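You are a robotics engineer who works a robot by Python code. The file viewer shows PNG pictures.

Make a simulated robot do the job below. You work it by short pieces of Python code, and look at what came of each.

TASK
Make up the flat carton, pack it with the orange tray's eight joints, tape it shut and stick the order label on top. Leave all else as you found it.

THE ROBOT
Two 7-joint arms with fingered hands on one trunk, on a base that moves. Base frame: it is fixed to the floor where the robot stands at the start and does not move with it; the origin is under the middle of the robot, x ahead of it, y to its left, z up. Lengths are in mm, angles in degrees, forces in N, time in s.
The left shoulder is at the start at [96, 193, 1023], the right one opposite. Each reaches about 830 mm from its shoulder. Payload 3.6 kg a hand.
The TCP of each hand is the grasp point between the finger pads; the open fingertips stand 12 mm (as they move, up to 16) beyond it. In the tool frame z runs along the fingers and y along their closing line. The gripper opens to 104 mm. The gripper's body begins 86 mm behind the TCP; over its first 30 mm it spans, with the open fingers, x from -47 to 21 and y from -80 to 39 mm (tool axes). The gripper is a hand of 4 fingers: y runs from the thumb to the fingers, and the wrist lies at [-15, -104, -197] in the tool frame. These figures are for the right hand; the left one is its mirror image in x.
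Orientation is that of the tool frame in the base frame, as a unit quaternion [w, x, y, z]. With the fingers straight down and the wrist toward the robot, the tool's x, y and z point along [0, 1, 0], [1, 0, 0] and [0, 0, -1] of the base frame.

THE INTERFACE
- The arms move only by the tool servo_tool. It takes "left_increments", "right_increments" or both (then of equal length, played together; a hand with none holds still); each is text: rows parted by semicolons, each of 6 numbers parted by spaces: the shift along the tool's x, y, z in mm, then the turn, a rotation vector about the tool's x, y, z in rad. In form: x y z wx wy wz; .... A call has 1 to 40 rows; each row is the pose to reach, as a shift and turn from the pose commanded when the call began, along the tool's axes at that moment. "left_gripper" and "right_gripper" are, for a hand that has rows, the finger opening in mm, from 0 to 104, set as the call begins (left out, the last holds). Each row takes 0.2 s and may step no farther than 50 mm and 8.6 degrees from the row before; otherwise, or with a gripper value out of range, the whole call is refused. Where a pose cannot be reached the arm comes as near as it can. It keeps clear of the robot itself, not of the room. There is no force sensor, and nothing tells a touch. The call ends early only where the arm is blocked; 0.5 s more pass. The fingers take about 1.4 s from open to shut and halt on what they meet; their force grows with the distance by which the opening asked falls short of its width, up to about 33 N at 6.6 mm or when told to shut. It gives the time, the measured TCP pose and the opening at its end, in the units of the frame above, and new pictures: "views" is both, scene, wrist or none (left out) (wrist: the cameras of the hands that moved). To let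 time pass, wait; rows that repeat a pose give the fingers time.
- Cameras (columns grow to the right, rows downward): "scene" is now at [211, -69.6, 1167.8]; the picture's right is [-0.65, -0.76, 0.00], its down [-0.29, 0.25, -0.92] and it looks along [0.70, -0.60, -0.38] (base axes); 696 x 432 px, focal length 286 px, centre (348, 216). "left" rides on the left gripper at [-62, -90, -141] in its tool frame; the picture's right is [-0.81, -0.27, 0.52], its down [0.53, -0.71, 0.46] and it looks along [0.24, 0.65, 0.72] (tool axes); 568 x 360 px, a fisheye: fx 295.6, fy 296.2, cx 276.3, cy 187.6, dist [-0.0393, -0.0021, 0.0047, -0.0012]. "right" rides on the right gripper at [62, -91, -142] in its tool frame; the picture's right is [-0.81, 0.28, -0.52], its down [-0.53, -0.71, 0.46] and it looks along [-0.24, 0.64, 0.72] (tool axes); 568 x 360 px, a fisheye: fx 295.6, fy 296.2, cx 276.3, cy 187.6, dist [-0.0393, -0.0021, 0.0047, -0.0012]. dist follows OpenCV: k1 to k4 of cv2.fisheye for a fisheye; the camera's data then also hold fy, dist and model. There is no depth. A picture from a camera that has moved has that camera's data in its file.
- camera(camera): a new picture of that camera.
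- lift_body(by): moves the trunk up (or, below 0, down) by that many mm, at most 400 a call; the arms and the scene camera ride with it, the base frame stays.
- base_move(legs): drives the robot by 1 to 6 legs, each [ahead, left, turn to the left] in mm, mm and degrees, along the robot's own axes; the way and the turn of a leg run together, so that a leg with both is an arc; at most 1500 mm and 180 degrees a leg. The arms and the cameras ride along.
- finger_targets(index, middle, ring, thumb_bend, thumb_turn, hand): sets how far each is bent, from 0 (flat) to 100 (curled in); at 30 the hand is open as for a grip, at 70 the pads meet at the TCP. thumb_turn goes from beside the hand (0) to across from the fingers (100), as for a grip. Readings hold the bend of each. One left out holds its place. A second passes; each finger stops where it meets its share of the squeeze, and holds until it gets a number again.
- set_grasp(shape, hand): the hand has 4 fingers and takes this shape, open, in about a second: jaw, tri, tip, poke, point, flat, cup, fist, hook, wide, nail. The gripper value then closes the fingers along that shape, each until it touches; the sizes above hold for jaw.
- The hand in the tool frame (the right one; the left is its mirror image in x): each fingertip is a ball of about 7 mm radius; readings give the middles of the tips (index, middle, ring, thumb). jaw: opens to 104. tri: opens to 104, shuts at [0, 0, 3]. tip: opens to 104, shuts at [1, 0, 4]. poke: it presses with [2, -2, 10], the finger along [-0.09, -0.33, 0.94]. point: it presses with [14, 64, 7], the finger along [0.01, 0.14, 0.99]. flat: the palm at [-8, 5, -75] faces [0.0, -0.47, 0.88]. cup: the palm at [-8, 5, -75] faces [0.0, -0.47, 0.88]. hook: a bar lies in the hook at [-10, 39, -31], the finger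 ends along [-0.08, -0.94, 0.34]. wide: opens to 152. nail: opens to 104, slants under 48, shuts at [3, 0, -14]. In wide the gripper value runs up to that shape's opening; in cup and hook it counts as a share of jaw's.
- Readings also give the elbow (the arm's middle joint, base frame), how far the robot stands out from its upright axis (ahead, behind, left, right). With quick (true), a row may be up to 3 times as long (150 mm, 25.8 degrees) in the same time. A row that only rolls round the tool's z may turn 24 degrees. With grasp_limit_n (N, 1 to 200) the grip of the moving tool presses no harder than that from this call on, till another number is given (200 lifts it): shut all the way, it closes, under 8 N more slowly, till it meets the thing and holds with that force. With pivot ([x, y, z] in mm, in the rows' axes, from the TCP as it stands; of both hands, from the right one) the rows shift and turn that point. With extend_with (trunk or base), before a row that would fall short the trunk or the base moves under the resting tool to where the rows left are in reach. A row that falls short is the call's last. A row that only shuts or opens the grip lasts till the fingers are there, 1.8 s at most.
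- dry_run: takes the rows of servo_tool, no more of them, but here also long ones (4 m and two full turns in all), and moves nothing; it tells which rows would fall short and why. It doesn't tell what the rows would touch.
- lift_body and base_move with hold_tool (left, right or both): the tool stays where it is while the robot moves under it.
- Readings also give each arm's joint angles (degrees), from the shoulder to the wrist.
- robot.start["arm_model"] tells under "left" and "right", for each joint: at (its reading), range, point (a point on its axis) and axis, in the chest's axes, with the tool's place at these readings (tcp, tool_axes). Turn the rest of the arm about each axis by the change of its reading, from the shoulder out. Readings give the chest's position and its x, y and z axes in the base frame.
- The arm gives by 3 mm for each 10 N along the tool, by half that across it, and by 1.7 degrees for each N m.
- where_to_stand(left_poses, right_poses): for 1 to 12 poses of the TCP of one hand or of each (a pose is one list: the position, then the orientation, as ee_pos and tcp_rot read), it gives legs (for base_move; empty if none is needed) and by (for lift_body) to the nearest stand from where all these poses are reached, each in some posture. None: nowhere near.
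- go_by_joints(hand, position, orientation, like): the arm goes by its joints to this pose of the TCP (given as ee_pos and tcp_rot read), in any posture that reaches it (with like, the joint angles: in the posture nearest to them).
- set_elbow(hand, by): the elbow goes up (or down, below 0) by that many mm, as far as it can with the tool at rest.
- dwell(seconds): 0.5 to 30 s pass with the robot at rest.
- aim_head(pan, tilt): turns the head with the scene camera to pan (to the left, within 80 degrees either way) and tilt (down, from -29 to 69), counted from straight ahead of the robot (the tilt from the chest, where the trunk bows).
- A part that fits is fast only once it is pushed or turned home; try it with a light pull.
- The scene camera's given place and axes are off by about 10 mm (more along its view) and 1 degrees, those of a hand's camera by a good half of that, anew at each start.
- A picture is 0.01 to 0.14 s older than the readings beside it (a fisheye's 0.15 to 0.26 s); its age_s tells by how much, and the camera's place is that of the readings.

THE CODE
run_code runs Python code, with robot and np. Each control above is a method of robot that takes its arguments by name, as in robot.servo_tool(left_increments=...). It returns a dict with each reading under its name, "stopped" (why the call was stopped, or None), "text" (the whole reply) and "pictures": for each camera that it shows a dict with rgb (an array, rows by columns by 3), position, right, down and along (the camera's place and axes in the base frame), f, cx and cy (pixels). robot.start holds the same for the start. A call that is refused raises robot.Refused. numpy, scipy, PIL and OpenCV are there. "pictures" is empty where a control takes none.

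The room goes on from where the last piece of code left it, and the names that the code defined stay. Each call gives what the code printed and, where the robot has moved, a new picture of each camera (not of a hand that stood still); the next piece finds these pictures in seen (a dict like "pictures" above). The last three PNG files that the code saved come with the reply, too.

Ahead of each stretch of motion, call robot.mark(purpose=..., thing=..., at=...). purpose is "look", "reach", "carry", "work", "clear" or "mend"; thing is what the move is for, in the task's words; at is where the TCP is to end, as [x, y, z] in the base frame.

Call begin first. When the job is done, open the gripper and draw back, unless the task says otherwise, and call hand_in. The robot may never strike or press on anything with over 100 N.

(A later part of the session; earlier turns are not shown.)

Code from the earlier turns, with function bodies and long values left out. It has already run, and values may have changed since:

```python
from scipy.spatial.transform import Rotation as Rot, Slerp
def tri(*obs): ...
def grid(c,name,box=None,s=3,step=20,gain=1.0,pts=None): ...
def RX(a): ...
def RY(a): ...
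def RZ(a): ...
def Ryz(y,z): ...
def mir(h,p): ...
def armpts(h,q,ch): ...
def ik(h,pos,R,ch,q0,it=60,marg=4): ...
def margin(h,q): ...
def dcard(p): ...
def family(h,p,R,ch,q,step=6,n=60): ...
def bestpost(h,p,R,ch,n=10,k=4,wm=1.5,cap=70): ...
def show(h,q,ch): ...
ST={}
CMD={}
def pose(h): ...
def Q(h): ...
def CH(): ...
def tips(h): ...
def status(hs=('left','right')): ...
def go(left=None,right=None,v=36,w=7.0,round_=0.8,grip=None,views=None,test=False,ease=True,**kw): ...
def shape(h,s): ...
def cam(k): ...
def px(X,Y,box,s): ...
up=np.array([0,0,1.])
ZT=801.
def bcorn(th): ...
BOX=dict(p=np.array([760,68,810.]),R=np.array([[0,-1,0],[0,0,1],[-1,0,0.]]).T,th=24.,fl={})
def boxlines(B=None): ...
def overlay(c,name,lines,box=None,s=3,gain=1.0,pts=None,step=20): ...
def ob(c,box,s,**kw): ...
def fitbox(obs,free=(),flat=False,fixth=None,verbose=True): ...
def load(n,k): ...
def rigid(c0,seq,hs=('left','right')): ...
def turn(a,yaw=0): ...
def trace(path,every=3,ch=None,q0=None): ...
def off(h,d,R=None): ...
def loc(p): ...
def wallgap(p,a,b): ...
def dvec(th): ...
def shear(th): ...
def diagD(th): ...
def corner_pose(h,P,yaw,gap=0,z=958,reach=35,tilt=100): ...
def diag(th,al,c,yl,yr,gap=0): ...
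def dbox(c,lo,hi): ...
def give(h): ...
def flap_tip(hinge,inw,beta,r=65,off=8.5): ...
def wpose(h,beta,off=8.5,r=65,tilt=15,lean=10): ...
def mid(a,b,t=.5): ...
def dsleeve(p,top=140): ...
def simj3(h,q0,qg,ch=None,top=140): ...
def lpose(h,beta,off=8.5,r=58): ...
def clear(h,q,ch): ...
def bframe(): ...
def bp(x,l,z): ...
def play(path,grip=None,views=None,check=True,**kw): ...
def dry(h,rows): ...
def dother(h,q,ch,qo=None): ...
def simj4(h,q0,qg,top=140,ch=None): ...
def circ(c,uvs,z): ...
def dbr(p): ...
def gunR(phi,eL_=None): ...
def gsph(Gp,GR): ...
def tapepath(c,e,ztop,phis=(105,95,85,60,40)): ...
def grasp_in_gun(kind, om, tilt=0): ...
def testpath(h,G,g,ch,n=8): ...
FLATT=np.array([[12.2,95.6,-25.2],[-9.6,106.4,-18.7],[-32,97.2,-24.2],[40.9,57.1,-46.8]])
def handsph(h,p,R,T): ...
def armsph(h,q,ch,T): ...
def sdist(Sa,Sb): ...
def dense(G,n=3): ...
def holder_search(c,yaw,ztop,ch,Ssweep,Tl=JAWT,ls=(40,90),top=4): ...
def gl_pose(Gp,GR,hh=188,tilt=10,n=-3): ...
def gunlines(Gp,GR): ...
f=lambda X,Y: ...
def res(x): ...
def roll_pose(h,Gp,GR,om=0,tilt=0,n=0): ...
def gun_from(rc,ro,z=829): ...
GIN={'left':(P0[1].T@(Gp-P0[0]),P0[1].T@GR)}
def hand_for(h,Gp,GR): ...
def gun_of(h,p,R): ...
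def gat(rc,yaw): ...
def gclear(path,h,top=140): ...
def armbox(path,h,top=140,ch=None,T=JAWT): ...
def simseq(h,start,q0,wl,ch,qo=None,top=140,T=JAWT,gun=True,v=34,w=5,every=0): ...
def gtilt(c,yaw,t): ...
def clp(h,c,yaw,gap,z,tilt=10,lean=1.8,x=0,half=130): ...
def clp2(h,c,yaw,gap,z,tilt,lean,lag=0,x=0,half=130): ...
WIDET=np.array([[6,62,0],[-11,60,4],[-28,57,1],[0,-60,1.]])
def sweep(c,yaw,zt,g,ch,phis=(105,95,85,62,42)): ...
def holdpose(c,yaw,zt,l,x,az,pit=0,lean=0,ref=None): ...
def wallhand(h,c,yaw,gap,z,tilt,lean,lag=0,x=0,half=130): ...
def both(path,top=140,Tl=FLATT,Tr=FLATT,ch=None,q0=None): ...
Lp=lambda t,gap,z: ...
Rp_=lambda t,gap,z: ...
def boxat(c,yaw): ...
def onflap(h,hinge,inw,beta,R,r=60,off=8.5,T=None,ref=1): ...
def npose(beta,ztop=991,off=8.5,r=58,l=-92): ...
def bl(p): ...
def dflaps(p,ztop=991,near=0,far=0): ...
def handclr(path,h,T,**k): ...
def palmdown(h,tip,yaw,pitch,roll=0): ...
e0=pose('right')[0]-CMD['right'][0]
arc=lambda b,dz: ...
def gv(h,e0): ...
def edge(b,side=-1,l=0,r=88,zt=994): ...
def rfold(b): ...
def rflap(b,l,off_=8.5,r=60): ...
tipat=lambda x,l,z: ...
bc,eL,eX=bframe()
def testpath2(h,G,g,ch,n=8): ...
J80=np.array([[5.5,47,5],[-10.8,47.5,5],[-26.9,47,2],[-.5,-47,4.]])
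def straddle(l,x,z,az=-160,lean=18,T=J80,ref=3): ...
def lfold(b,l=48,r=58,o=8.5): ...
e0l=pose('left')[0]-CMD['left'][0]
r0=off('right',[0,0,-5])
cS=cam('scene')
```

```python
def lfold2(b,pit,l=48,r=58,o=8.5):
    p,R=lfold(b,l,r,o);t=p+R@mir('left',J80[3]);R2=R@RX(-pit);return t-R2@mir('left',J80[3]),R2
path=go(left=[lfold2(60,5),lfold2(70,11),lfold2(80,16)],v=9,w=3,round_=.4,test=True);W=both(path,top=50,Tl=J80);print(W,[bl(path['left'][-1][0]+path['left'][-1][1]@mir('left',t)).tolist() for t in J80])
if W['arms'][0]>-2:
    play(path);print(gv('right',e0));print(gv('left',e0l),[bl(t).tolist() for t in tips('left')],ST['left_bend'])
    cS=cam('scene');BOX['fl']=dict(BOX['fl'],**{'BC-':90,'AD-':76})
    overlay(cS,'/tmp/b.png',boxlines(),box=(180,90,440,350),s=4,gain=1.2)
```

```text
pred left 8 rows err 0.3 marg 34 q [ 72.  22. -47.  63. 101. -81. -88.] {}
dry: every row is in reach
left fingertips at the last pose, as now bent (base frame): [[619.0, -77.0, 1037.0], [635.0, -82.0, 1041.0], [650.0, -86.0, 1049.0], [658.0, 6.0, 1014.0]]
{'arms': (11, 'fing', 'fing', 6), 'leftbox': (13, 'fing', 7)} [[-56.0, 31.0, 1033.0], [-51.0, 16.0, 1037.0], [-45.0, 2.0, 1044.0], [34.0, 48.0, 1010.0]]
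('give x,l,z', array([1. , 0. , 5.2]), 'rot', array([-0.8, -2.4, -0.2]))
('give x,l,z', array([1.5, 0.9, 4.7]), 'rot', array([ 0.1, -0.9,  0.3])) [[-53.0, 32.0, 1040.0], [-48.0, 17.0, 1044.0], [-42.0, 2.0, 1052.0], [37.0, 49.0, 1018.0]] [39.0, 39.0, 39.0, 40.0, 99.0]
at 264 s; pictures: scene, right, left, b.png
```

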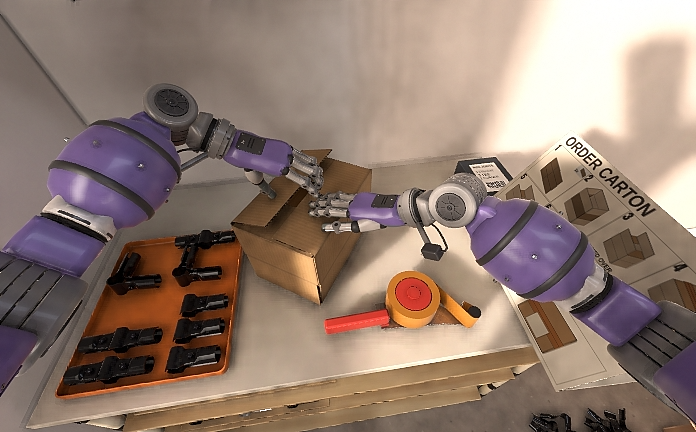

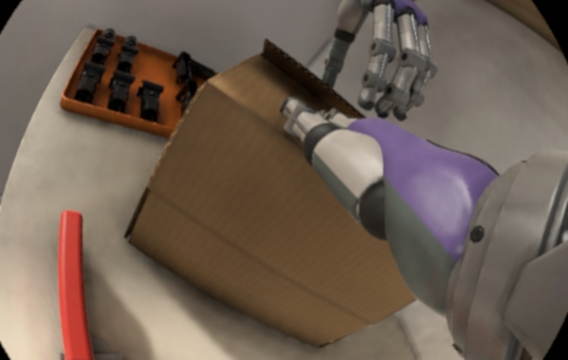

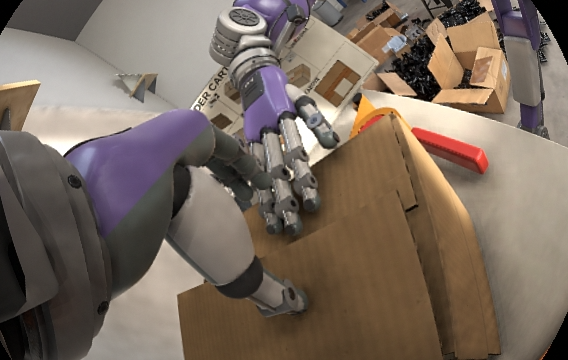

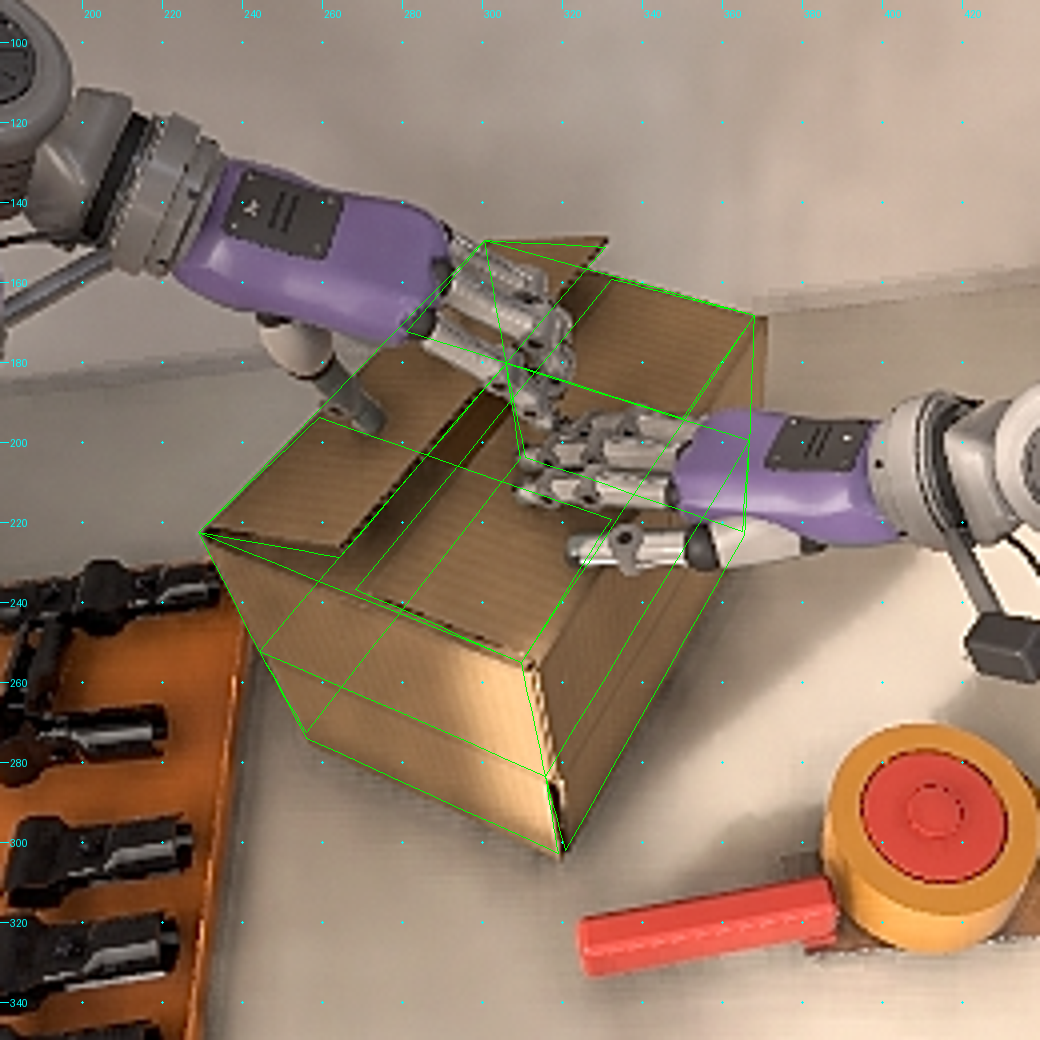

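```python
def hold(x,l,z,pit,az=-162,lean=14,ref=3):
    p,R=straddle(l,x,z,az,lean,ref=ref);t=p+R@mir('left',J80[ref]);R2=R@RX(-pit);return t-R2@mir('left',J80[ref]),R2
rA=off('right',up*7);rB=off('right',up*9-eL*78-eX*4)
wl=[hold(32,48,999,17),hold(32,48,994,16),hold(32,48,993,9),hold(32,48,992.5,2)]
wr=[CMD['right'],mid(rA,rB,.15),rB,rB]
path=go(left=wl,right=wr,v=[9,12,22,10],w=4,round_=.4,test=True);W=both(path,top=50,Tl=J80);print(W)
if W['arms'][0]>-2:
    play(path);print(gv('right',e0));print(gv('left',e0l),[bl(t).tolist() for t in tips('left')],ST['left_bend'])
    cS=cam('scene');BOX['fl']=dict(BOX['fl'],**{'BC-':90,'AD-':90})
    overlay(cS,'/tmp/b.png',boxlines(),box=(180,90,440,350),s=4,gain=1.2)
```

```text
pred left 10 rows err 0.3 marg 34 q [ 73.  22. -54.  70.  89. -77. -78.] {}
pred right 10 rows err 0.4 marg 39 q [ 46.  37. -33.  89.  76. -55. -38.] {}
dry: every row is in reach
left fingertips at the last pose, as now bent (base frame): [[622.0, -84.0, 997.0], [638.0, -89.0, 1001.0], [652.0, -94.0, 1009.0], [657.0, 4.0, 996.0]]
right fingertips at the last pose, as now bent (base frame): [[673.0, -110.0, 1000.0], [697.0, -115.0, 998.0], [710.0, -135.0, 1000.0], [625.0, -132.0, 1011.0]]
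{'arms': (0, 'fing', 'fing', 3), 'leftbox': (-5, 'fing', 6), 'rightbox': (-8, 'fing', 0)}
('give x,l,z', array([ 1.4, -0.8,  0.1]), 'rot', array([-0.7, -0.9,  0.2]))
('give x,l,z', array([-2.1, -1. ,  7.1]), 'rot', array([-0.3, -0.5,  0.1])) [[-60.0, 24.0, 1003.0], [-55.0, 9.0, 1007.0], [-51.0, -6.0, 1016.0], [32.0, 46.0, 1003.0]] [39.0, 39.0, 39.0, 39.0, 99.0]
at 267 s; pictures: scene, right, left, b.png
```

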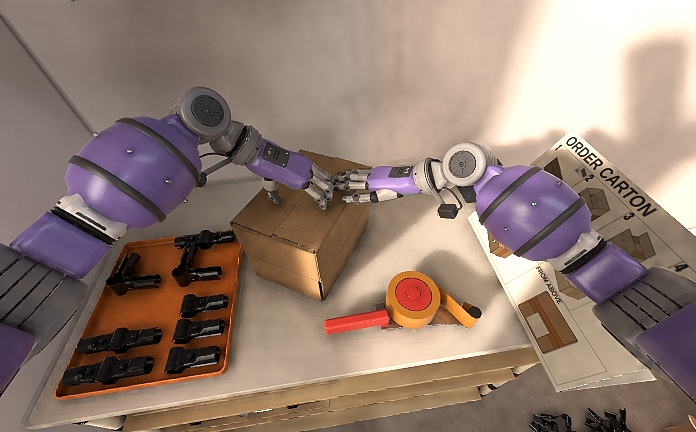

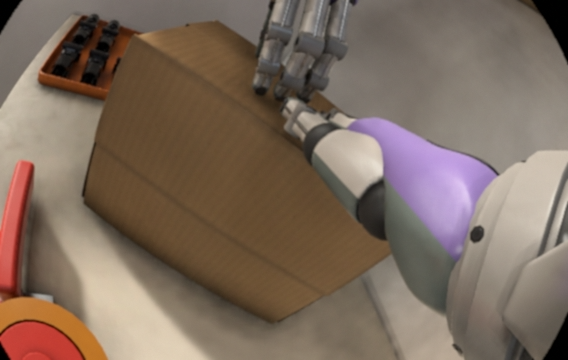

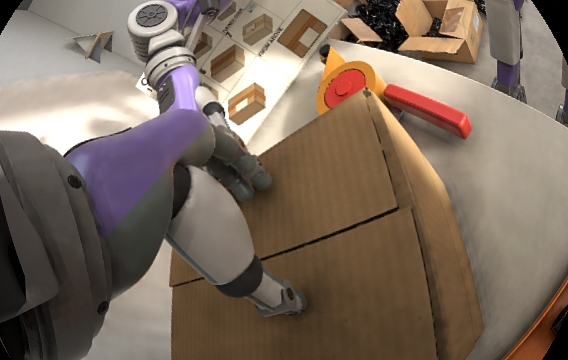

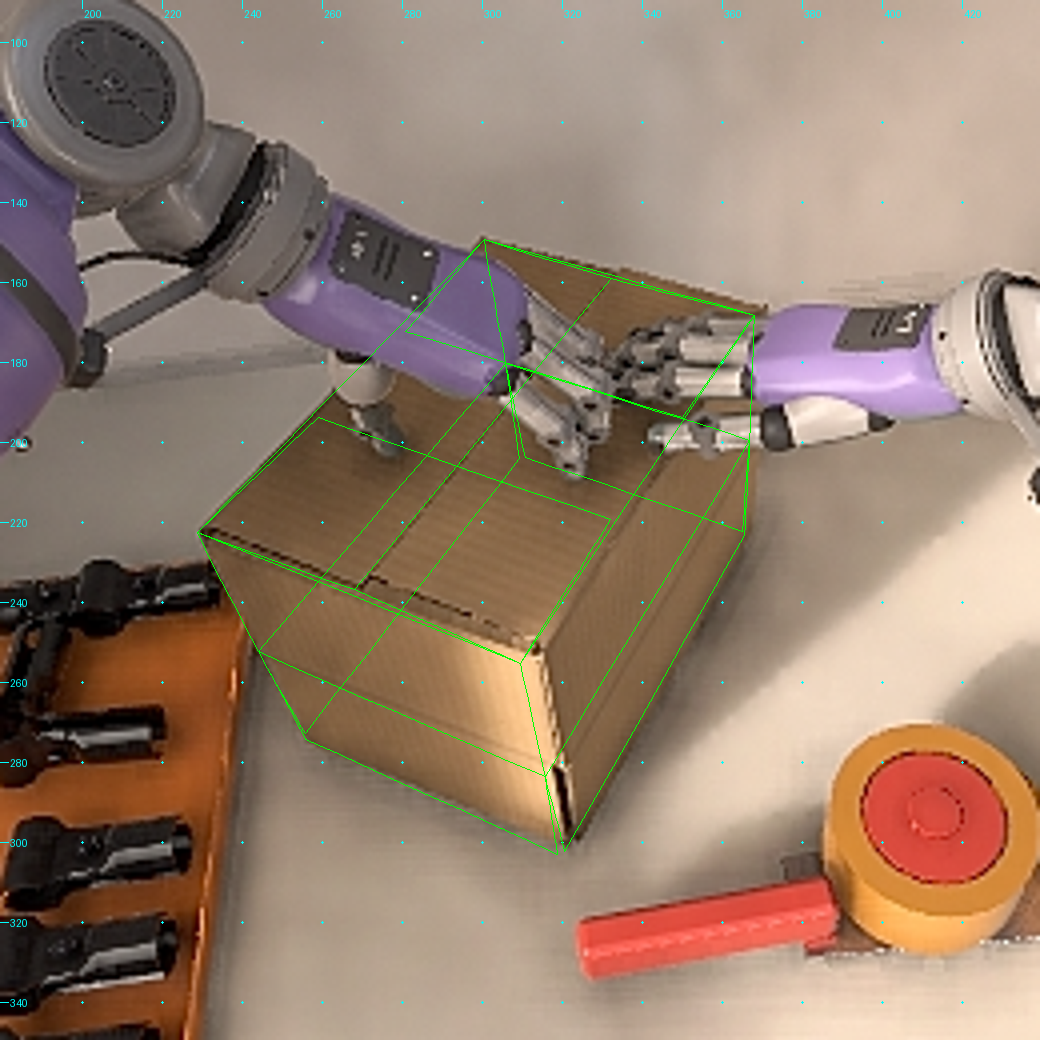

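```python
cL=cam('left');cR=cam('right')
grid(cL,'/tmp/a.png',box=(150,70,510,360),s=3.6,gain=1.6)
grid(cR,'/tmp/c.png',box=(60,0,420,340),s=3,gain=1.5)
grid(cS,'/tmp/b.png',box=(215,135,385,315),s=6,gain=1.3)
```

```text
at 267 s; pictures: a.png, c.png, b.png
```

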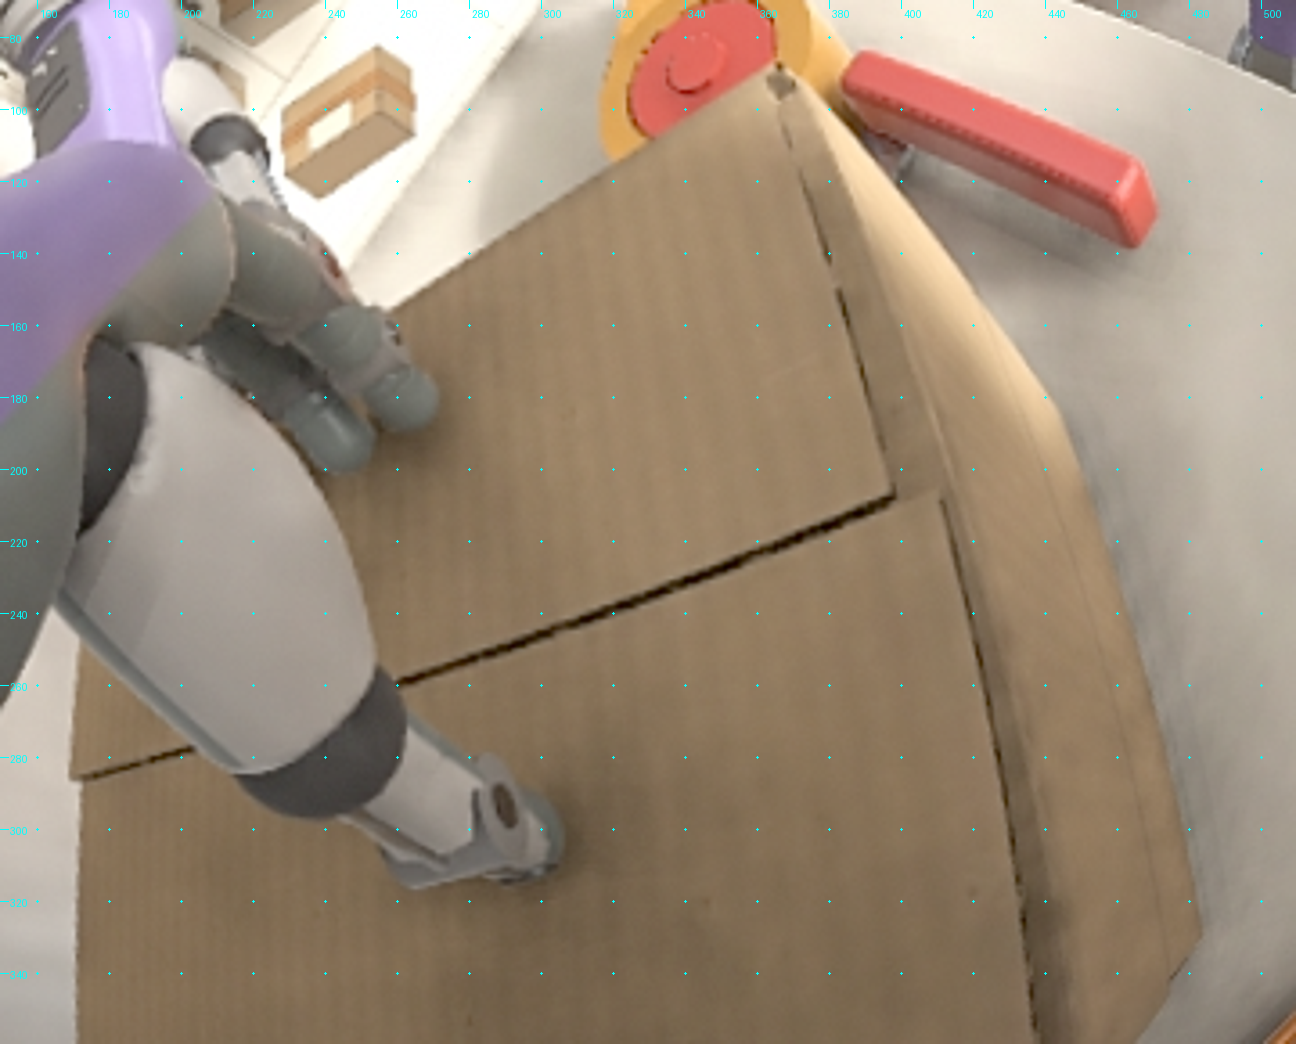

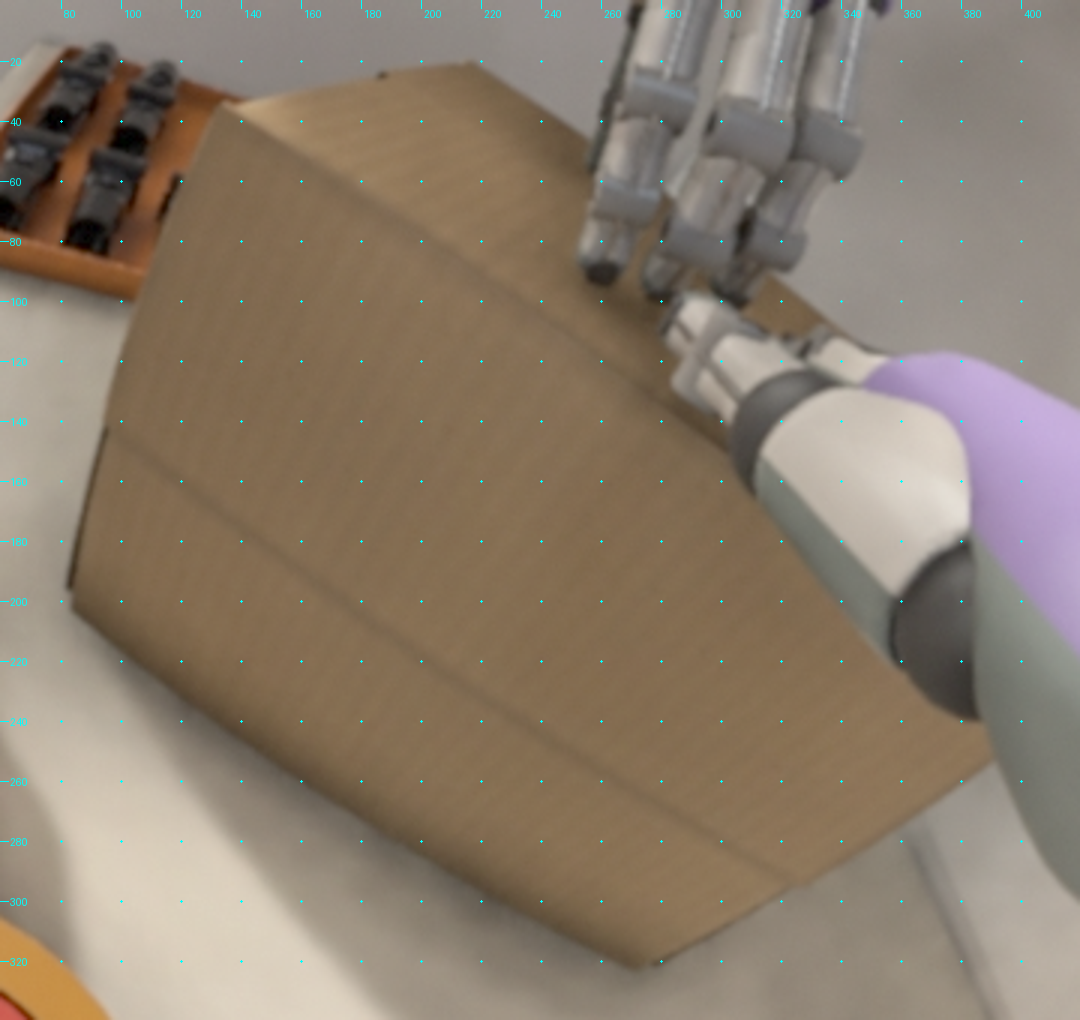

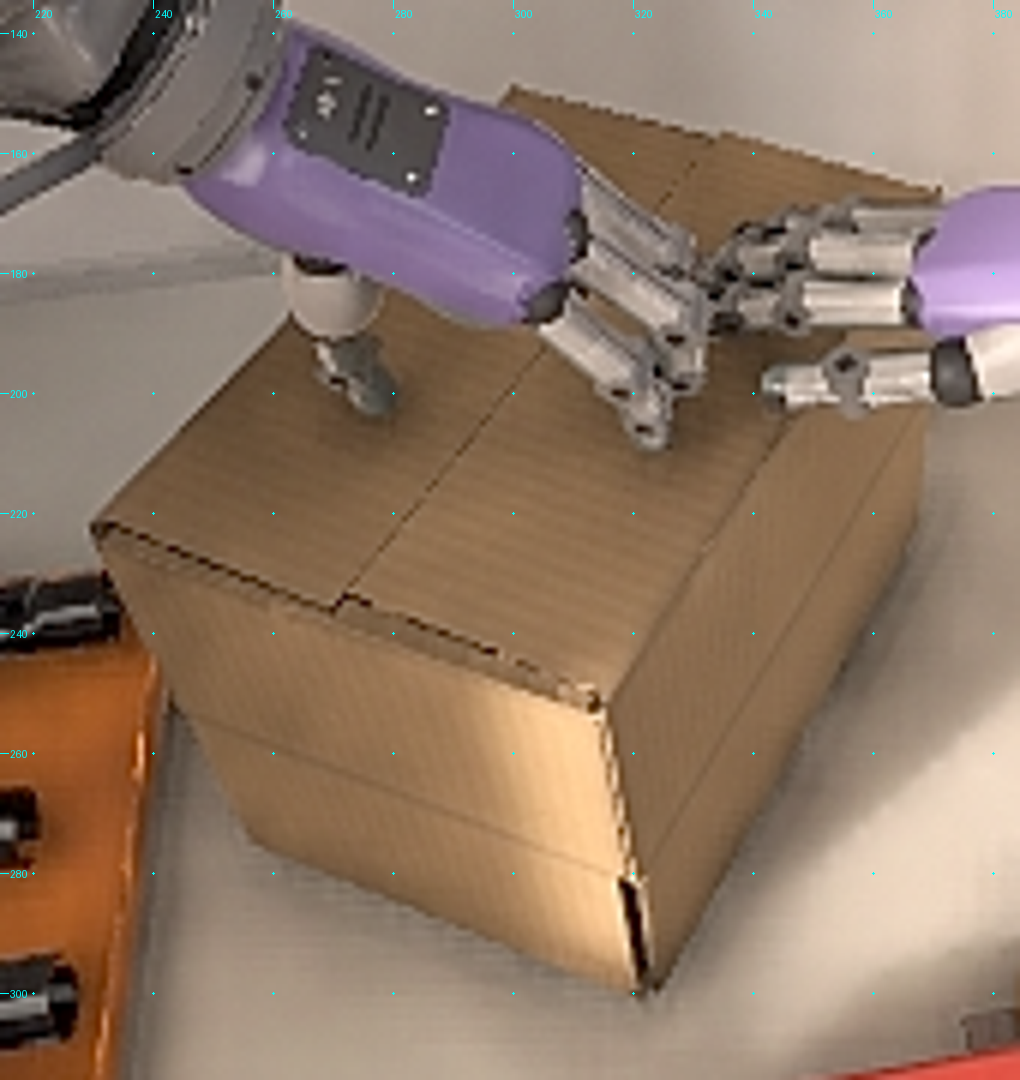

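```python
tb=CMD['left'][0]+CMD['left'][1]@mir('left',J80[3])
Lr=lambda a,dz:(tb+RZ(a)@(CMD['left'][0]-tb)+up*dz,RZ(a)@CMD['left'][1])
go(left=[Lr(0,1.5),Lr(-5.5,1.5)],right=[off('right',-up*8),off('right',-up*8+eL*9.5)],v=5,w=2.5,round_=.2)
print(gv('right',e0));print(gv('left',e0l),[bl(t).tolist() for t in tips('left')],ST['left_bend'])
cL=cam('left');cS=cam('scene');grid(cL,'/tmp/a.png',box=(150,70,510,360),s=3.6,gain=1.6);grid(cS,'/tmp/b.png',box=(215,135,385,315),s=6,gain=1.3)
```

```text
('give x,l,z', array([ 2.4, -2.8,  3.1]), 'rot', array([-0.4, -1.7, -0.8]))
('give x,l,z', array([-0.2, -0.6,  4.5]), 'rot', array([-0.4, -0.6, -0.1])) [[-60.0, 34.0, 1001.0], [-57.0, 18.0, 1006.0], [-54.0, 2.0, 1014.0], [33.0, 49.0, 1002.0]] [39.0, 39.0, 39.0, 40.0, 98.0]
at 268 s; pictures: scene, right, left, a.png, b.png
```

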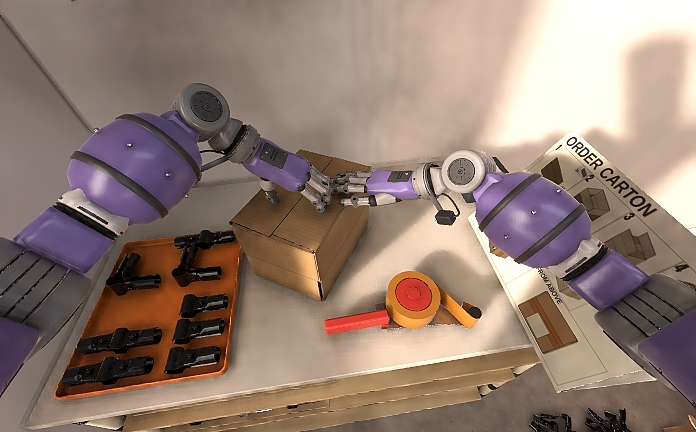

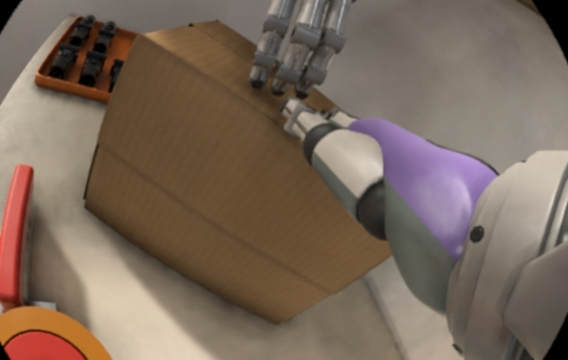

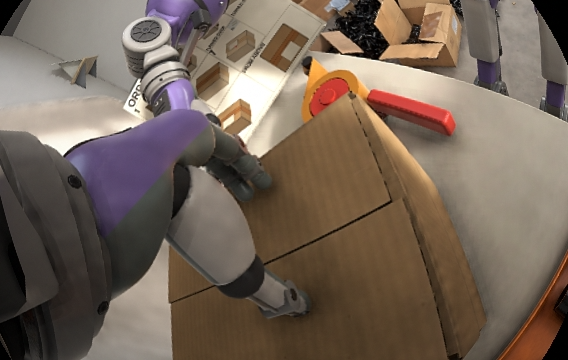

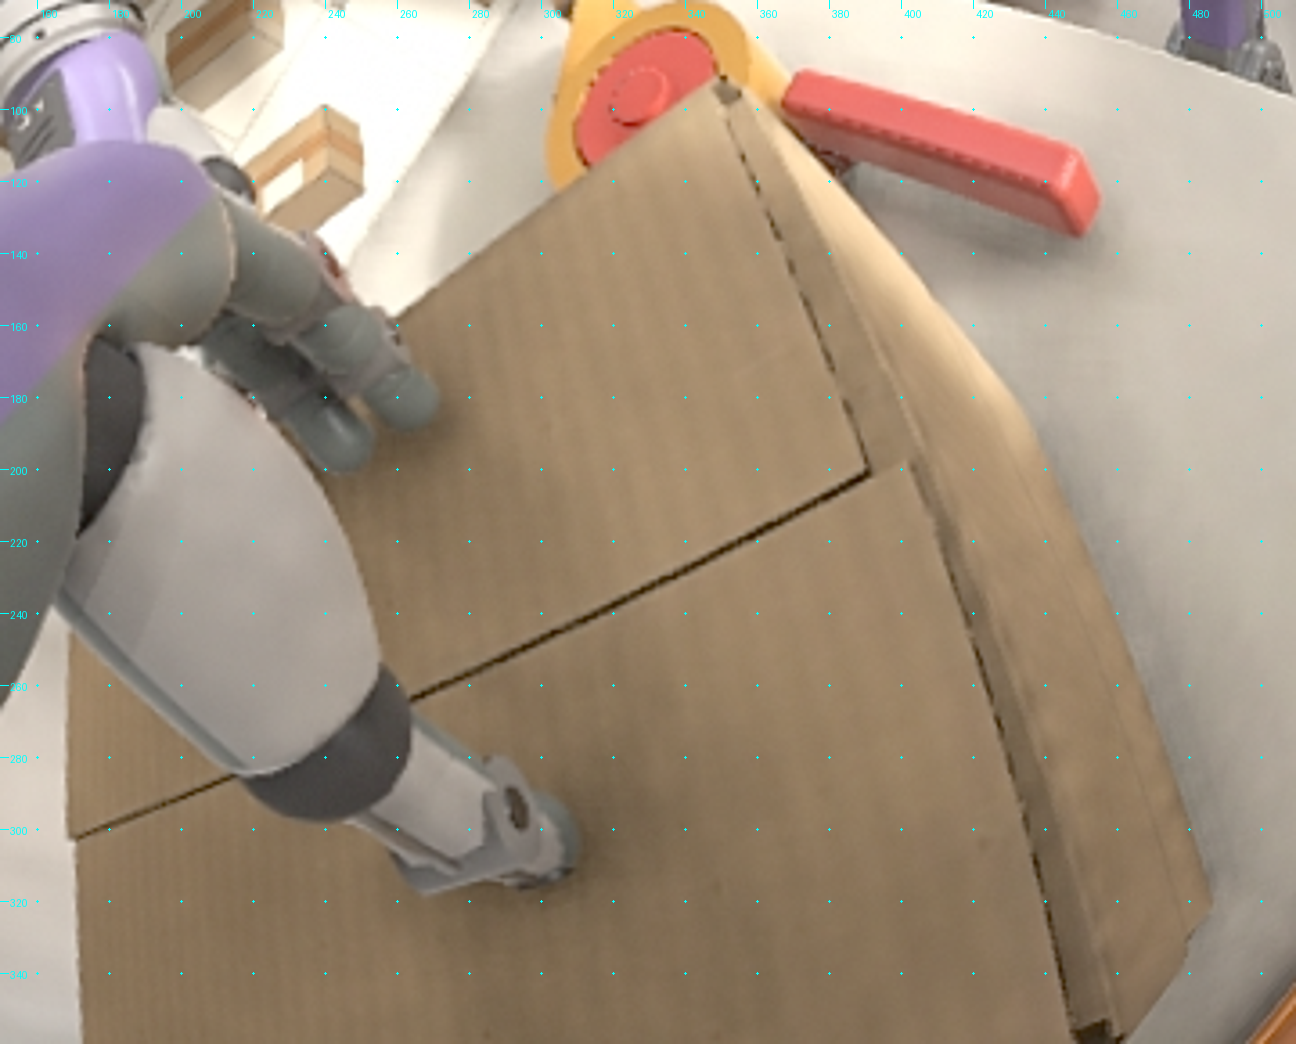

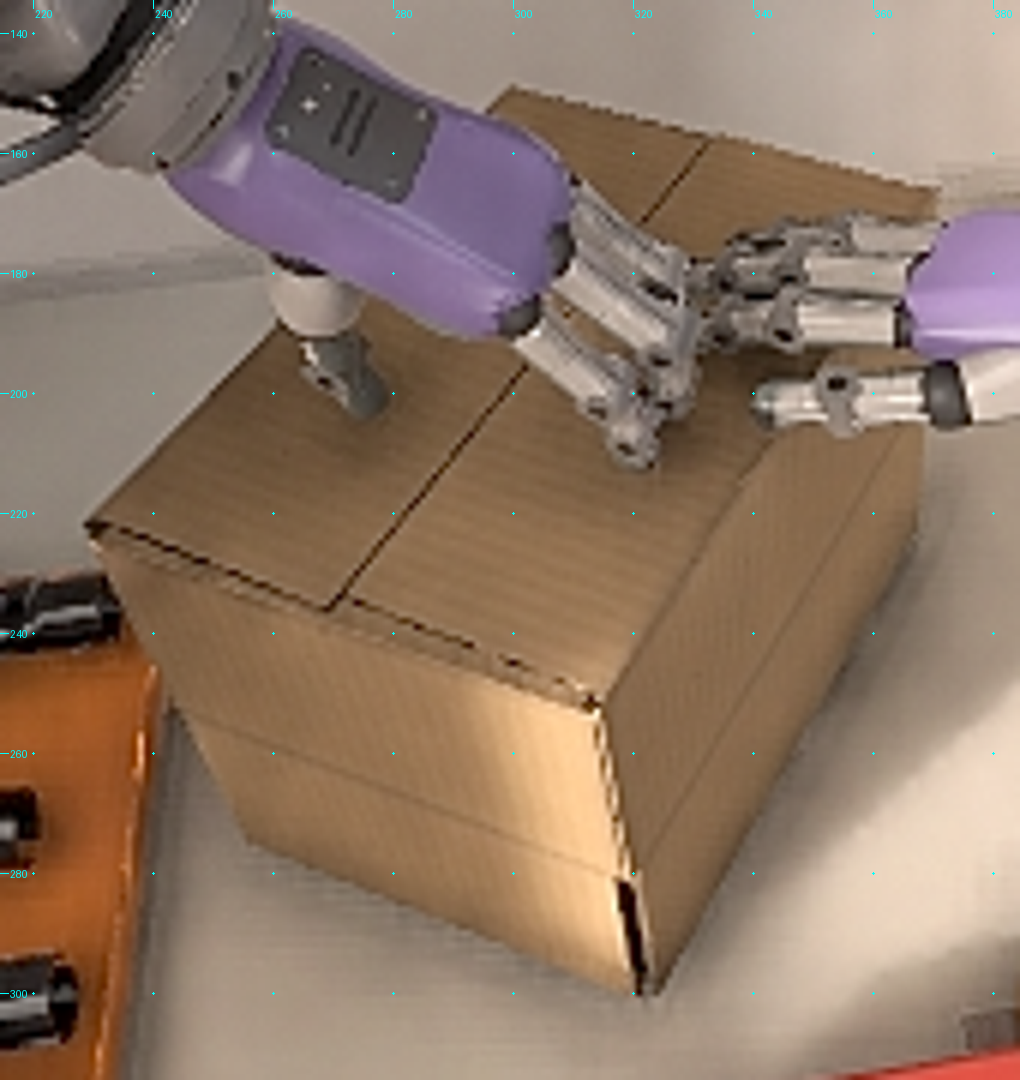

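```python
cR=cam('right')
obs=ob(cS,(215,135,385,315),6,Am=(90,527),Bm=(600,708),Dm=(513,86),Cm=(942,190),Bp=(632,878),BCp=(655,992),ABp=(250,842),CBp=(918,515),ADm=(328,609),BCm=(350,596),DAm=(710,141))
obs+=ob(cL,(150,70,510,360),3.6,Bm=(730,90),Am=(1095,1030),BCm=(870,470),ADm=(909,461),CBm=(68,838),DAm=(78,842),ABp=(1212,905))
fitbox(obs,flat=True);bc,eL,eX=bframe();yawb=np.degrees(np.arctan2(eX[1],eX[0]));print(np.round(bc,1),round(yawb,1))
# seam ends by triangulation
sl=tri((cS,*px(338,603,(215,135,385,315),6)),(cL,*px(889,466,(150,70,510,360),3.6)));sr=tri((cS,*px(712,139,(215,135,385,315),6)),(cL,*px(73,840,(150,70,510,360),3.6)))
print(sl,sr)
grid(cS,'/tmp/b.png',box=(315,260,495,345),s=7,gain=1.0,step=10)
overlay(cL,'/tmp/a.png',boxlines(),box=(150,70,510,360),s=3.6,gain=1.6)
```

```text
th 88.1 rms 1.26 {'AB-': 91, 'CD-': 92, 'AD-': 90, 'BC-': 90} {'A': [623.0, 92.0, 940.0], 'B': [524.0, -58.0, 940.0], 'C': [736.0, -208.0, 940.0], 'D': [835.0, -58.0, 940.0]} axis [0.0, -0.0, -1.0]
  off: [('CB-', np.float64(3.2))]
[679.6 -57.9 939.7] 54.6
(array([576.1,  17.2, 991.7]), [0.9, 0.9]) (array([ 778.6, -127.5,  994.9]), [0.6, 0.6])
at 268 s; pictures: b.png, a.png
```

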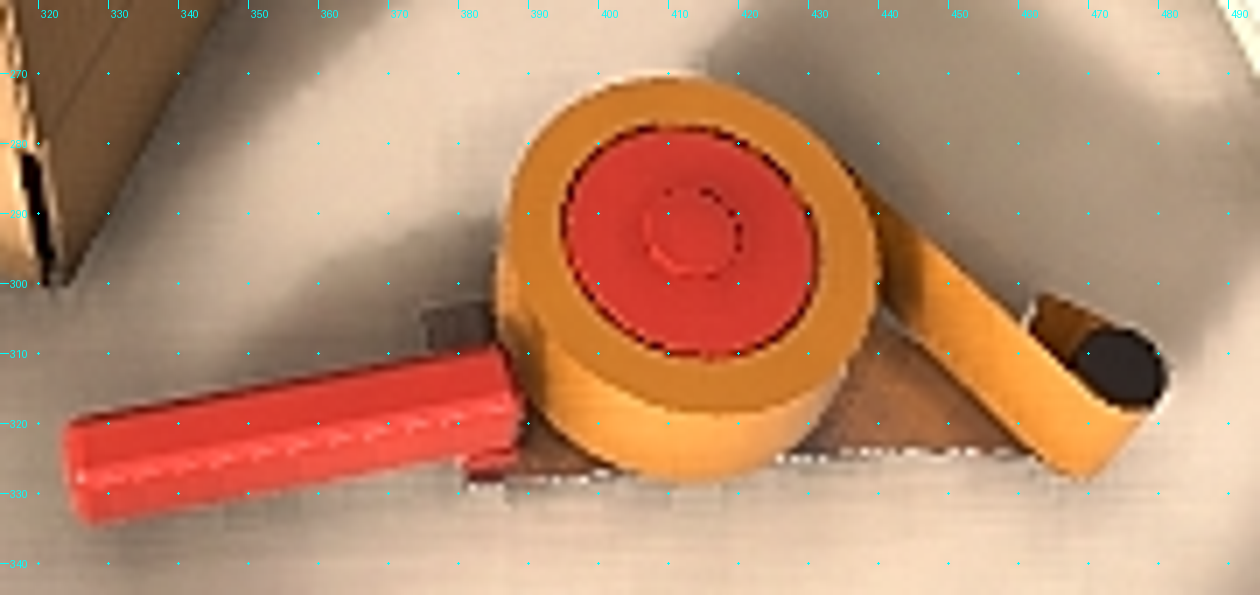

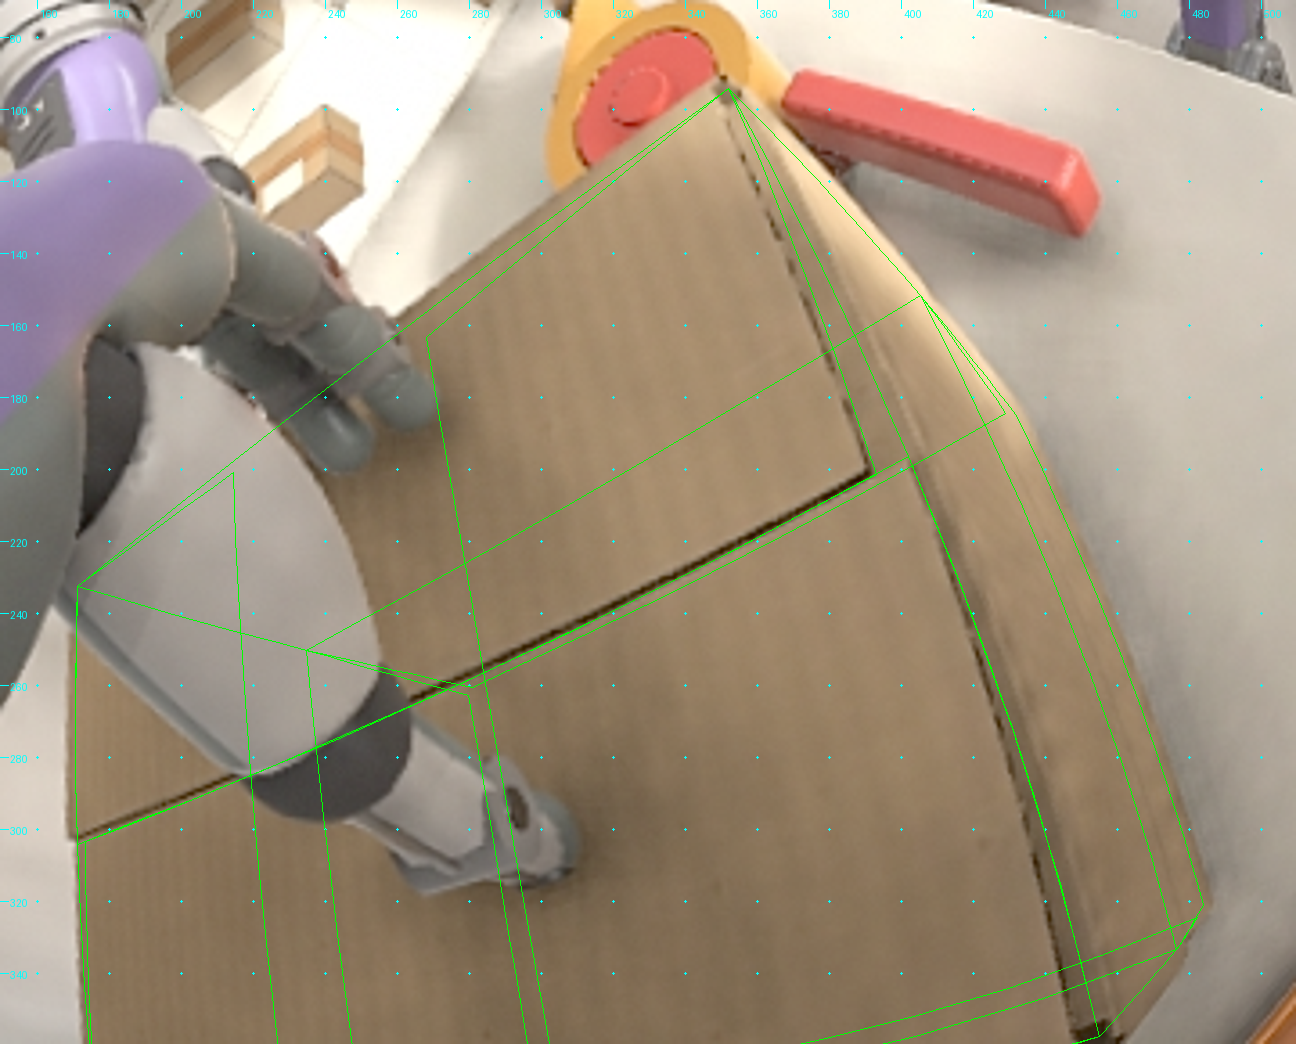

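```python
bx=(315,260,495,345)
hub=[px(*p,bx,7) for p in [(680,125),(770,160),(817,250),(790,330),(710,358),(620,325),(562,225),(590,155)]]
rol=[px(*p,bx,7) for p in [(1115,328),(1167,375),(1130,411),(1070,360),(1155,345),(1090,400)]]
rc=circ(cS,hub,854);ro=circ(cS,rol,854);print(np.round(rc,1),np.round(ro,1))
Gs,GRs=gun_from(rc,ro);print(np.round(Gs),np.degrees(np.arctan2(GRs[1,0],GRs[0,0])))
ch=CH();gR=roll_pose('right',np.zeros(3),np.eye(3),15,14,0)
pk=roll_pose('right',Gs,GRs,15,14,0);hv=(pk[0]-pk[1][:,2]*75,pk[1])
q=Q('right')
for t in np.linspace(0,1,10): q,e=ik('right',*mid(CMD['right'],hv,t),ch,q)
print('same branch',round(e),end='');show('right',q,ch);qa=q
for q in bestpost('right',*hv,ch,n=10,k=5): show('right',q,ch)
res=testpath2('right',tapepath(bc,eL,993,(105,95,85,62,42)),gR,ch)
for b in res[:5]: print('marg',round(b[1]),'err',round(b[2]),{k:v for k,v in b[3].items() if v<70},np.round(b[4][0]),np.round(b[4][6]),np.round(b[4][12]))
```

```text
[ 478.3 -241.3   37.1] [ 417.4 -345.3   13. ]
[ 416. -347.  829.] -4.246673735713203
same branch 0    right [ -7.  35. -13. 135.   6. -56.  27.] el [  68. -427. 1033.] marg 9 {}
    right [ 48.  68. -84. 135. -12. -58.  86.] el [ 217. -535. 1171.] marg 9 {'card': (76, 'fore')}
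    right [  89.   63. -131.  135.  -16.  -63.  107.] el [ 286. -523. 1228.] marg 9 {}
    right [ 10.  58. -39. 135.  -5. -55.  61.] el [ 144. -512. 1107.] marg 9 {'card': (94, 'fore')}
    right [ -9.  28.  -9. 135.   8. -56.  18.] el [  55. -398. 1018.] marg 9 {}
    right [ -8. -11.  12. 135.  17. -66. -29.] el [  49. -201.  990.] marg 9 {}
marg 7 err 0 {'table': 55} [53.  1. -8. 48. 38.  3. 58.] [ 25. -16.  -5.  94.  20.  -2.  42.] [ 11.  -6. -32.  82.   1.  51.  29.]
marg 5 err 0 {'table': 55} [ 54.   4. -15.  48.  72.   5.  31.] [ 25. -18.  -3.  94.  48.  -3.  13.] [ 19.   4. -47.  82.  25.  54.  13.]
marg 4 err 0 {'table': 55} [  54.    3.  -12.   48. -117.   -4. -143.] [  25.  -17.   -4.   94. -139.    3. -160.] [  17.    2.  -44.   82. -160.  -53. -164.]
marg 2 err 0 {'table': 55} [53.  0. -5. 48.  8.  2. 85.] [ 26. -15.  -6.  94.  -8.  -2.  71.] [  6. -18. -18.  82. -25.  54.  46.]
marg 1 err 0 {'table': 55} [ 53.  -4.   4.  48. -67.   4. 152.] [ 29.  -0. -21.  94. -75. -16. 153.] [  44.   14.  -85.   82. -113.  -75.  171.]
at 268 s; pictures: none, as the robot has not moved
```

```python
GIN['right']=(gR[1].T@(-gR[0]),gR[1].T)
ZTOP=993
def tp(l,z,phi,x=0): return hand_for('right',bp(x,l,z),gunR(phi))
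pre=tp(-143.5-35,ZTOP-48,103)
qT,e=ik('right',*pre,ch,np.array([59,16,-48,52,112,23,21.]));print(round(e),end='');show('right',qT,ch)
for q in family('right',*pre,ch,qT,step=15,n=5): show('right',q,ch)
def simjg(q0,q1,n=14,top=52):
    W={};Sl=armsph('left',Q('left'),ch,J80)
    for i,t in enumerate(np.linspace(0,1,n)):
        q=q0*(1-t)+q1*t;p,R=armpts('right',q,ch)[:2];Gg=gsph(*gun_of('right',p,R));A=armsph('right',q,ch,WIDET)
        d={k:v[0] for k,v in clear('right',q,ch).items()}
        d.update(gbox=min(dsleeve(c,140) - r if c[2]<ZTOP else dflaps(c,ztop=ZTOP,near=90,far=90)-r for c,r,n_ in Gg),gcard=min(dcard(c)-r for c,r,n_ in Gg),gtab=min(c[2]-r-ZT for c,r,n_ in Gg),gwall=min(972-c[0]-r for c,r,n_ in Gg),gleft=sdist(Gg,Sl)[0],aleft=sdist(A,Sl)[0],gself=sdist(Gg,A[:12])[0],abox=min(dflaps(c,ztop=ZTOP,near=90,far=90)-r for c,r,n_ in A))
        for k,v in d.items():
            if v<W.get(k,(999,))[0]: W[k]=(round(v),i)
        if i%3==0: print('   ',i,np.round(p),'roller',np.round(gun_of('right',p,R)[0]))
    return {k:v for k,v in W.items() if v[0]<80}
up1=(pk[0]+[60,-40,130],RZ(20)@RY(-20)@pk[1]);q=qa
for t in np.linspace(0,1,6): q,e=ik('right',*mid(hv,up1,t),ch,q)
show('right',q,ch);print(simjg(q,qT))
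```

```text
0    right [ 70.  12. -58.  28.  80.  21.  63.] el [ 402. -294. 1130.] marg 26 {}
    right [ 70.  12. -58.  28.  80.  21.  63.] el [ 402. -294. 1130.] marg 26 {}
    right [ 68.  10. -48.  28.  70.  19.  65.] el [ 399. -290. 1125.] marg 26 {}
    right [ 67.   9. -40.  28.  58.  17.  69.] el [ 397. -285. 1121.] marg 26 {}
    right [ 66.   7. -32.  28.  46.  16.  73.] el [ 396. -280. 1117.] marg 26 {}
    right [ 65.   6. -25.  28.  34.  15.  78.] el [ 394. -275. 1115.] marg 26 {}
    right [ 65.   4. -19.  28.  22.  14.  84.] el [ 394. -271. 1113.] marg 26 {}
    right [ 72.  13. -68.  28.  91.  24.  63.] el [ 405. -298. 1136.] marg 26 {}
    right [ 75.  13. -79.  28. 100.  27.  64.] el [ 408. -300. 1143.] marg 26 {}
    right [ 77.  14. -90.  28. 109.  29.  65.] el [ 412. -300. 1151.] marg 26 {}
    right [  80.   13. -102.   28.  118.   32.   67.] el [ 416. -299. 1158.] marg 26 {}
    right [  83.   12. -113.   28.  127.   34.   70.] el [ 419. -297. 1166.] marg 26 {}
    right [  0.  59. -14. 121.  30. -14.  17.] el [ 122. -521. 1119.] marg 23 {'card': (82, 'fore')}
    0 [ 537. -276.  961.] roller [ 522. -400.  938.]
    3 [ 617. -280.  930.] roller [ 570. -375.  860.]
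    6 [ 702. -259.  922.] roller [ 636. -307.  826.]
    9 [ 787. -228.  945.] roller [ 714. -230.  842.]
    12 [ 865. -209. 1011.] roller [ 798. -173.  910.]
{'card': (67, 3), 'gbox': (-18, 8), 'gtab': (3, 6), 'gwall': (33, 13), 'gleft': (24, 4), 'abox': (-8, 9)}
at 268 s; pictures: none, as the robot has not moved
```

```python
def track(h,q,wps,n=8,start=None):
    cur=start;em=0;mm=999;out=[]
    for w in wps:
        for t in np.linspace(0,1,n)[1:]:
            q,e=ik(h,*mid(cur,w,t),ch,q,it=30,marg=1);em=max(em,e);mm=min(mm,margin(h,q));out.append(q)
        cur=w
    return q,round(em),round(mm),out
above=tp(-175,ZTOP+15,100,x=-25)
for name,w in (('above',above),):
    qA,em,mm,_=track('right',qT,[w],start=pre);print(name,np.round(w[0]),np.round(qA),em,mm)
up1=(pk[0]+[30,-50,170],RZ(12)@RY(-12)@pk[1])
qU,em,mm,_=track('right',qa,[up1],start=hv);print('up1',np.round(qU),em,mm)
q,em,mm,out=track('right',qU,[above,pre],n=14,start=up1);print('cart',em,mm)
for o in out[::2]: print(np.round(o))
print(simjg(qU,qA))
```

```text
above [ 865. -223. 1112.] [ 62.  21. -42.  58. 119.  16.  10.] 0 33
up1 [ -8.  57.   1. 135.  30. -37.  23.] 0 7
cart 0 13
[ -1.  54.  -2. 131.  33. -35.  25.]
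[ 11.  47.  -6. 122.  39. -33.  28.]
[ 20.  39.  -8. 112.  41. -30.  32.]
[ 28.  29.  -8. 101.  42. -27.  36.]
[ 35.  19.  -7.  90.  42. -23.  40.]
[ 44.   9.  -3.  76.  41. -16.  43.]
[54.  2. -1. 58. 44. -6. 46.]
[55.  4. -5. 55. 46. -3. 47.]
[56.  5. -9. 51. 49. -0. 48.]
[ 58.   7. -14.  47.  51.   3.  51.]
[ 60.   8. -20.  43.  52.   7.  55.]
[ 62.   9. -26.  38.  53.  10.  60.]
[ 65.   8. -32.  32.  52.  14.  67.]
    0 [ 507. -286. 1001.] roller [ 472. -407.  986.]
    3 [ 577. -258.  999.] roller [ 535. -359.  934.]
    6 [ 662. -235. 1025.] roller [ 613. -294.  925.]
    9 [ 754. -223. 1062.] roller [ 699. -234.  948.]
    12 [ 839. -221. 1099.] roller [ 782. -190.  991.]
{'card': (77, 5), 'gbox': (-13, 10), 'gwall': (54, 13), 'gleft': (37, 5), 'abox': (32, 8)}
at 268 s; pictures: none, as the robot has not moved
```

```python
r1=off('right',up*16-eL*12-eX*8);r2=(r1[0]-eX*45+up*25-eL*20,mid(r1,hv,.15)[1])
r3=(hv[0]+[15,-10,45],mid(r1,hv,.7)[1])
path=go(right=[r1,r2,r3,hv],v=[16,30,34,30],w=7.5,test=True)
print(both(path,top=52,Tl=J80),handclr(path,'right',FLATT,ztop=993,near=90,far=90))
```

```text
pred right 12 rows err 0.2 marg 8 q [ -7.  37. -15. 135.   5. -55.  30.] {}
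dry: every row is in reach
right fingertips at the last pose, as now bent (base frame): [[547.0, -211.0, 954.0], [562.0, -235.0, 952.0], [556.0, -255.0, 954.0], [498.0, -192.0, 965.0]]
{'arms': (16, 'fing', 'fing', 0), 'rightbox': (-8, 'fing', 0)} [-9, -7, 5, 16, 21, 31, 49, 71, 90, 100, 104, 105]
at 268 s; pictures: scene
```

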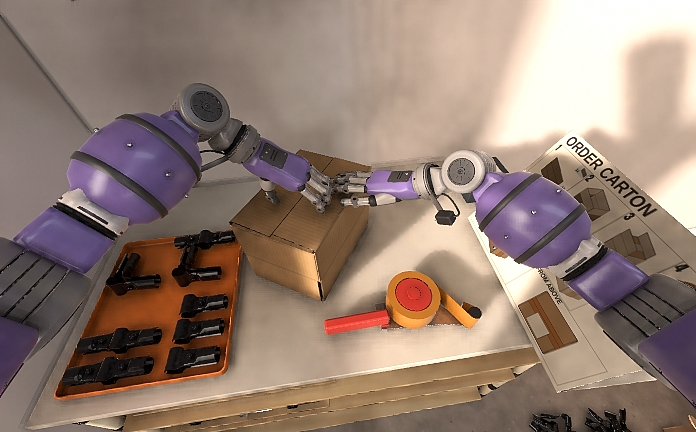

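```python
robot.mark(purpose='reach',thing='tape gun',at=[float(x) for x in pk[0]])
play(path);shape('right','wide');status();print(gv('left',e0l),[bl(t).tolist() for t in tips('left')])
cR=cam('right');overlay(cR,'/tmp/a.png',gunlines(Gs,GRs),s=2.4,gain=1.1,pts=list(tips('right')))
cL=cam('left');grid(cL,'/tmp/b.png',box=(150,70,510,360),s=3,gain=1.6)
```

```text
left tcp [ 637.7  -39.5 1008.5] err [ 2.  -0.3  9.2] rot [-0.3  0.2  0.3] q [ 75.  22. -54.  69.  92. -80. -82.] el [403.5, 224.0, 1159.5] w 80.1 {}
right tcp [ 462.6 -239.3  905. ] err [3.6 0.1 1.3] rot [-0.1 -0.7 -0.3] q [ -7.  34. -14. 135.   5. -55.  27.] el [70.5, -424.8, 1031.1] w 127.0 {}
t 272.6 base [105.5, -65.5, 0.1] chest [113.2, -63.1, 1291.2]
('give x,l,z', array([ 0.2, -1.4,  7.1]), 'rot', array([-0. ,  0.3,  0.3])) [[-56.0, 40.0, 1005.0], [-53.0, 24.0, 1009.0], [-49.0, 8.0, 1017.0], [37.0, 54.0, 1004.0]]
at 273 s; pictures: scene, right, a.png, b.png
```

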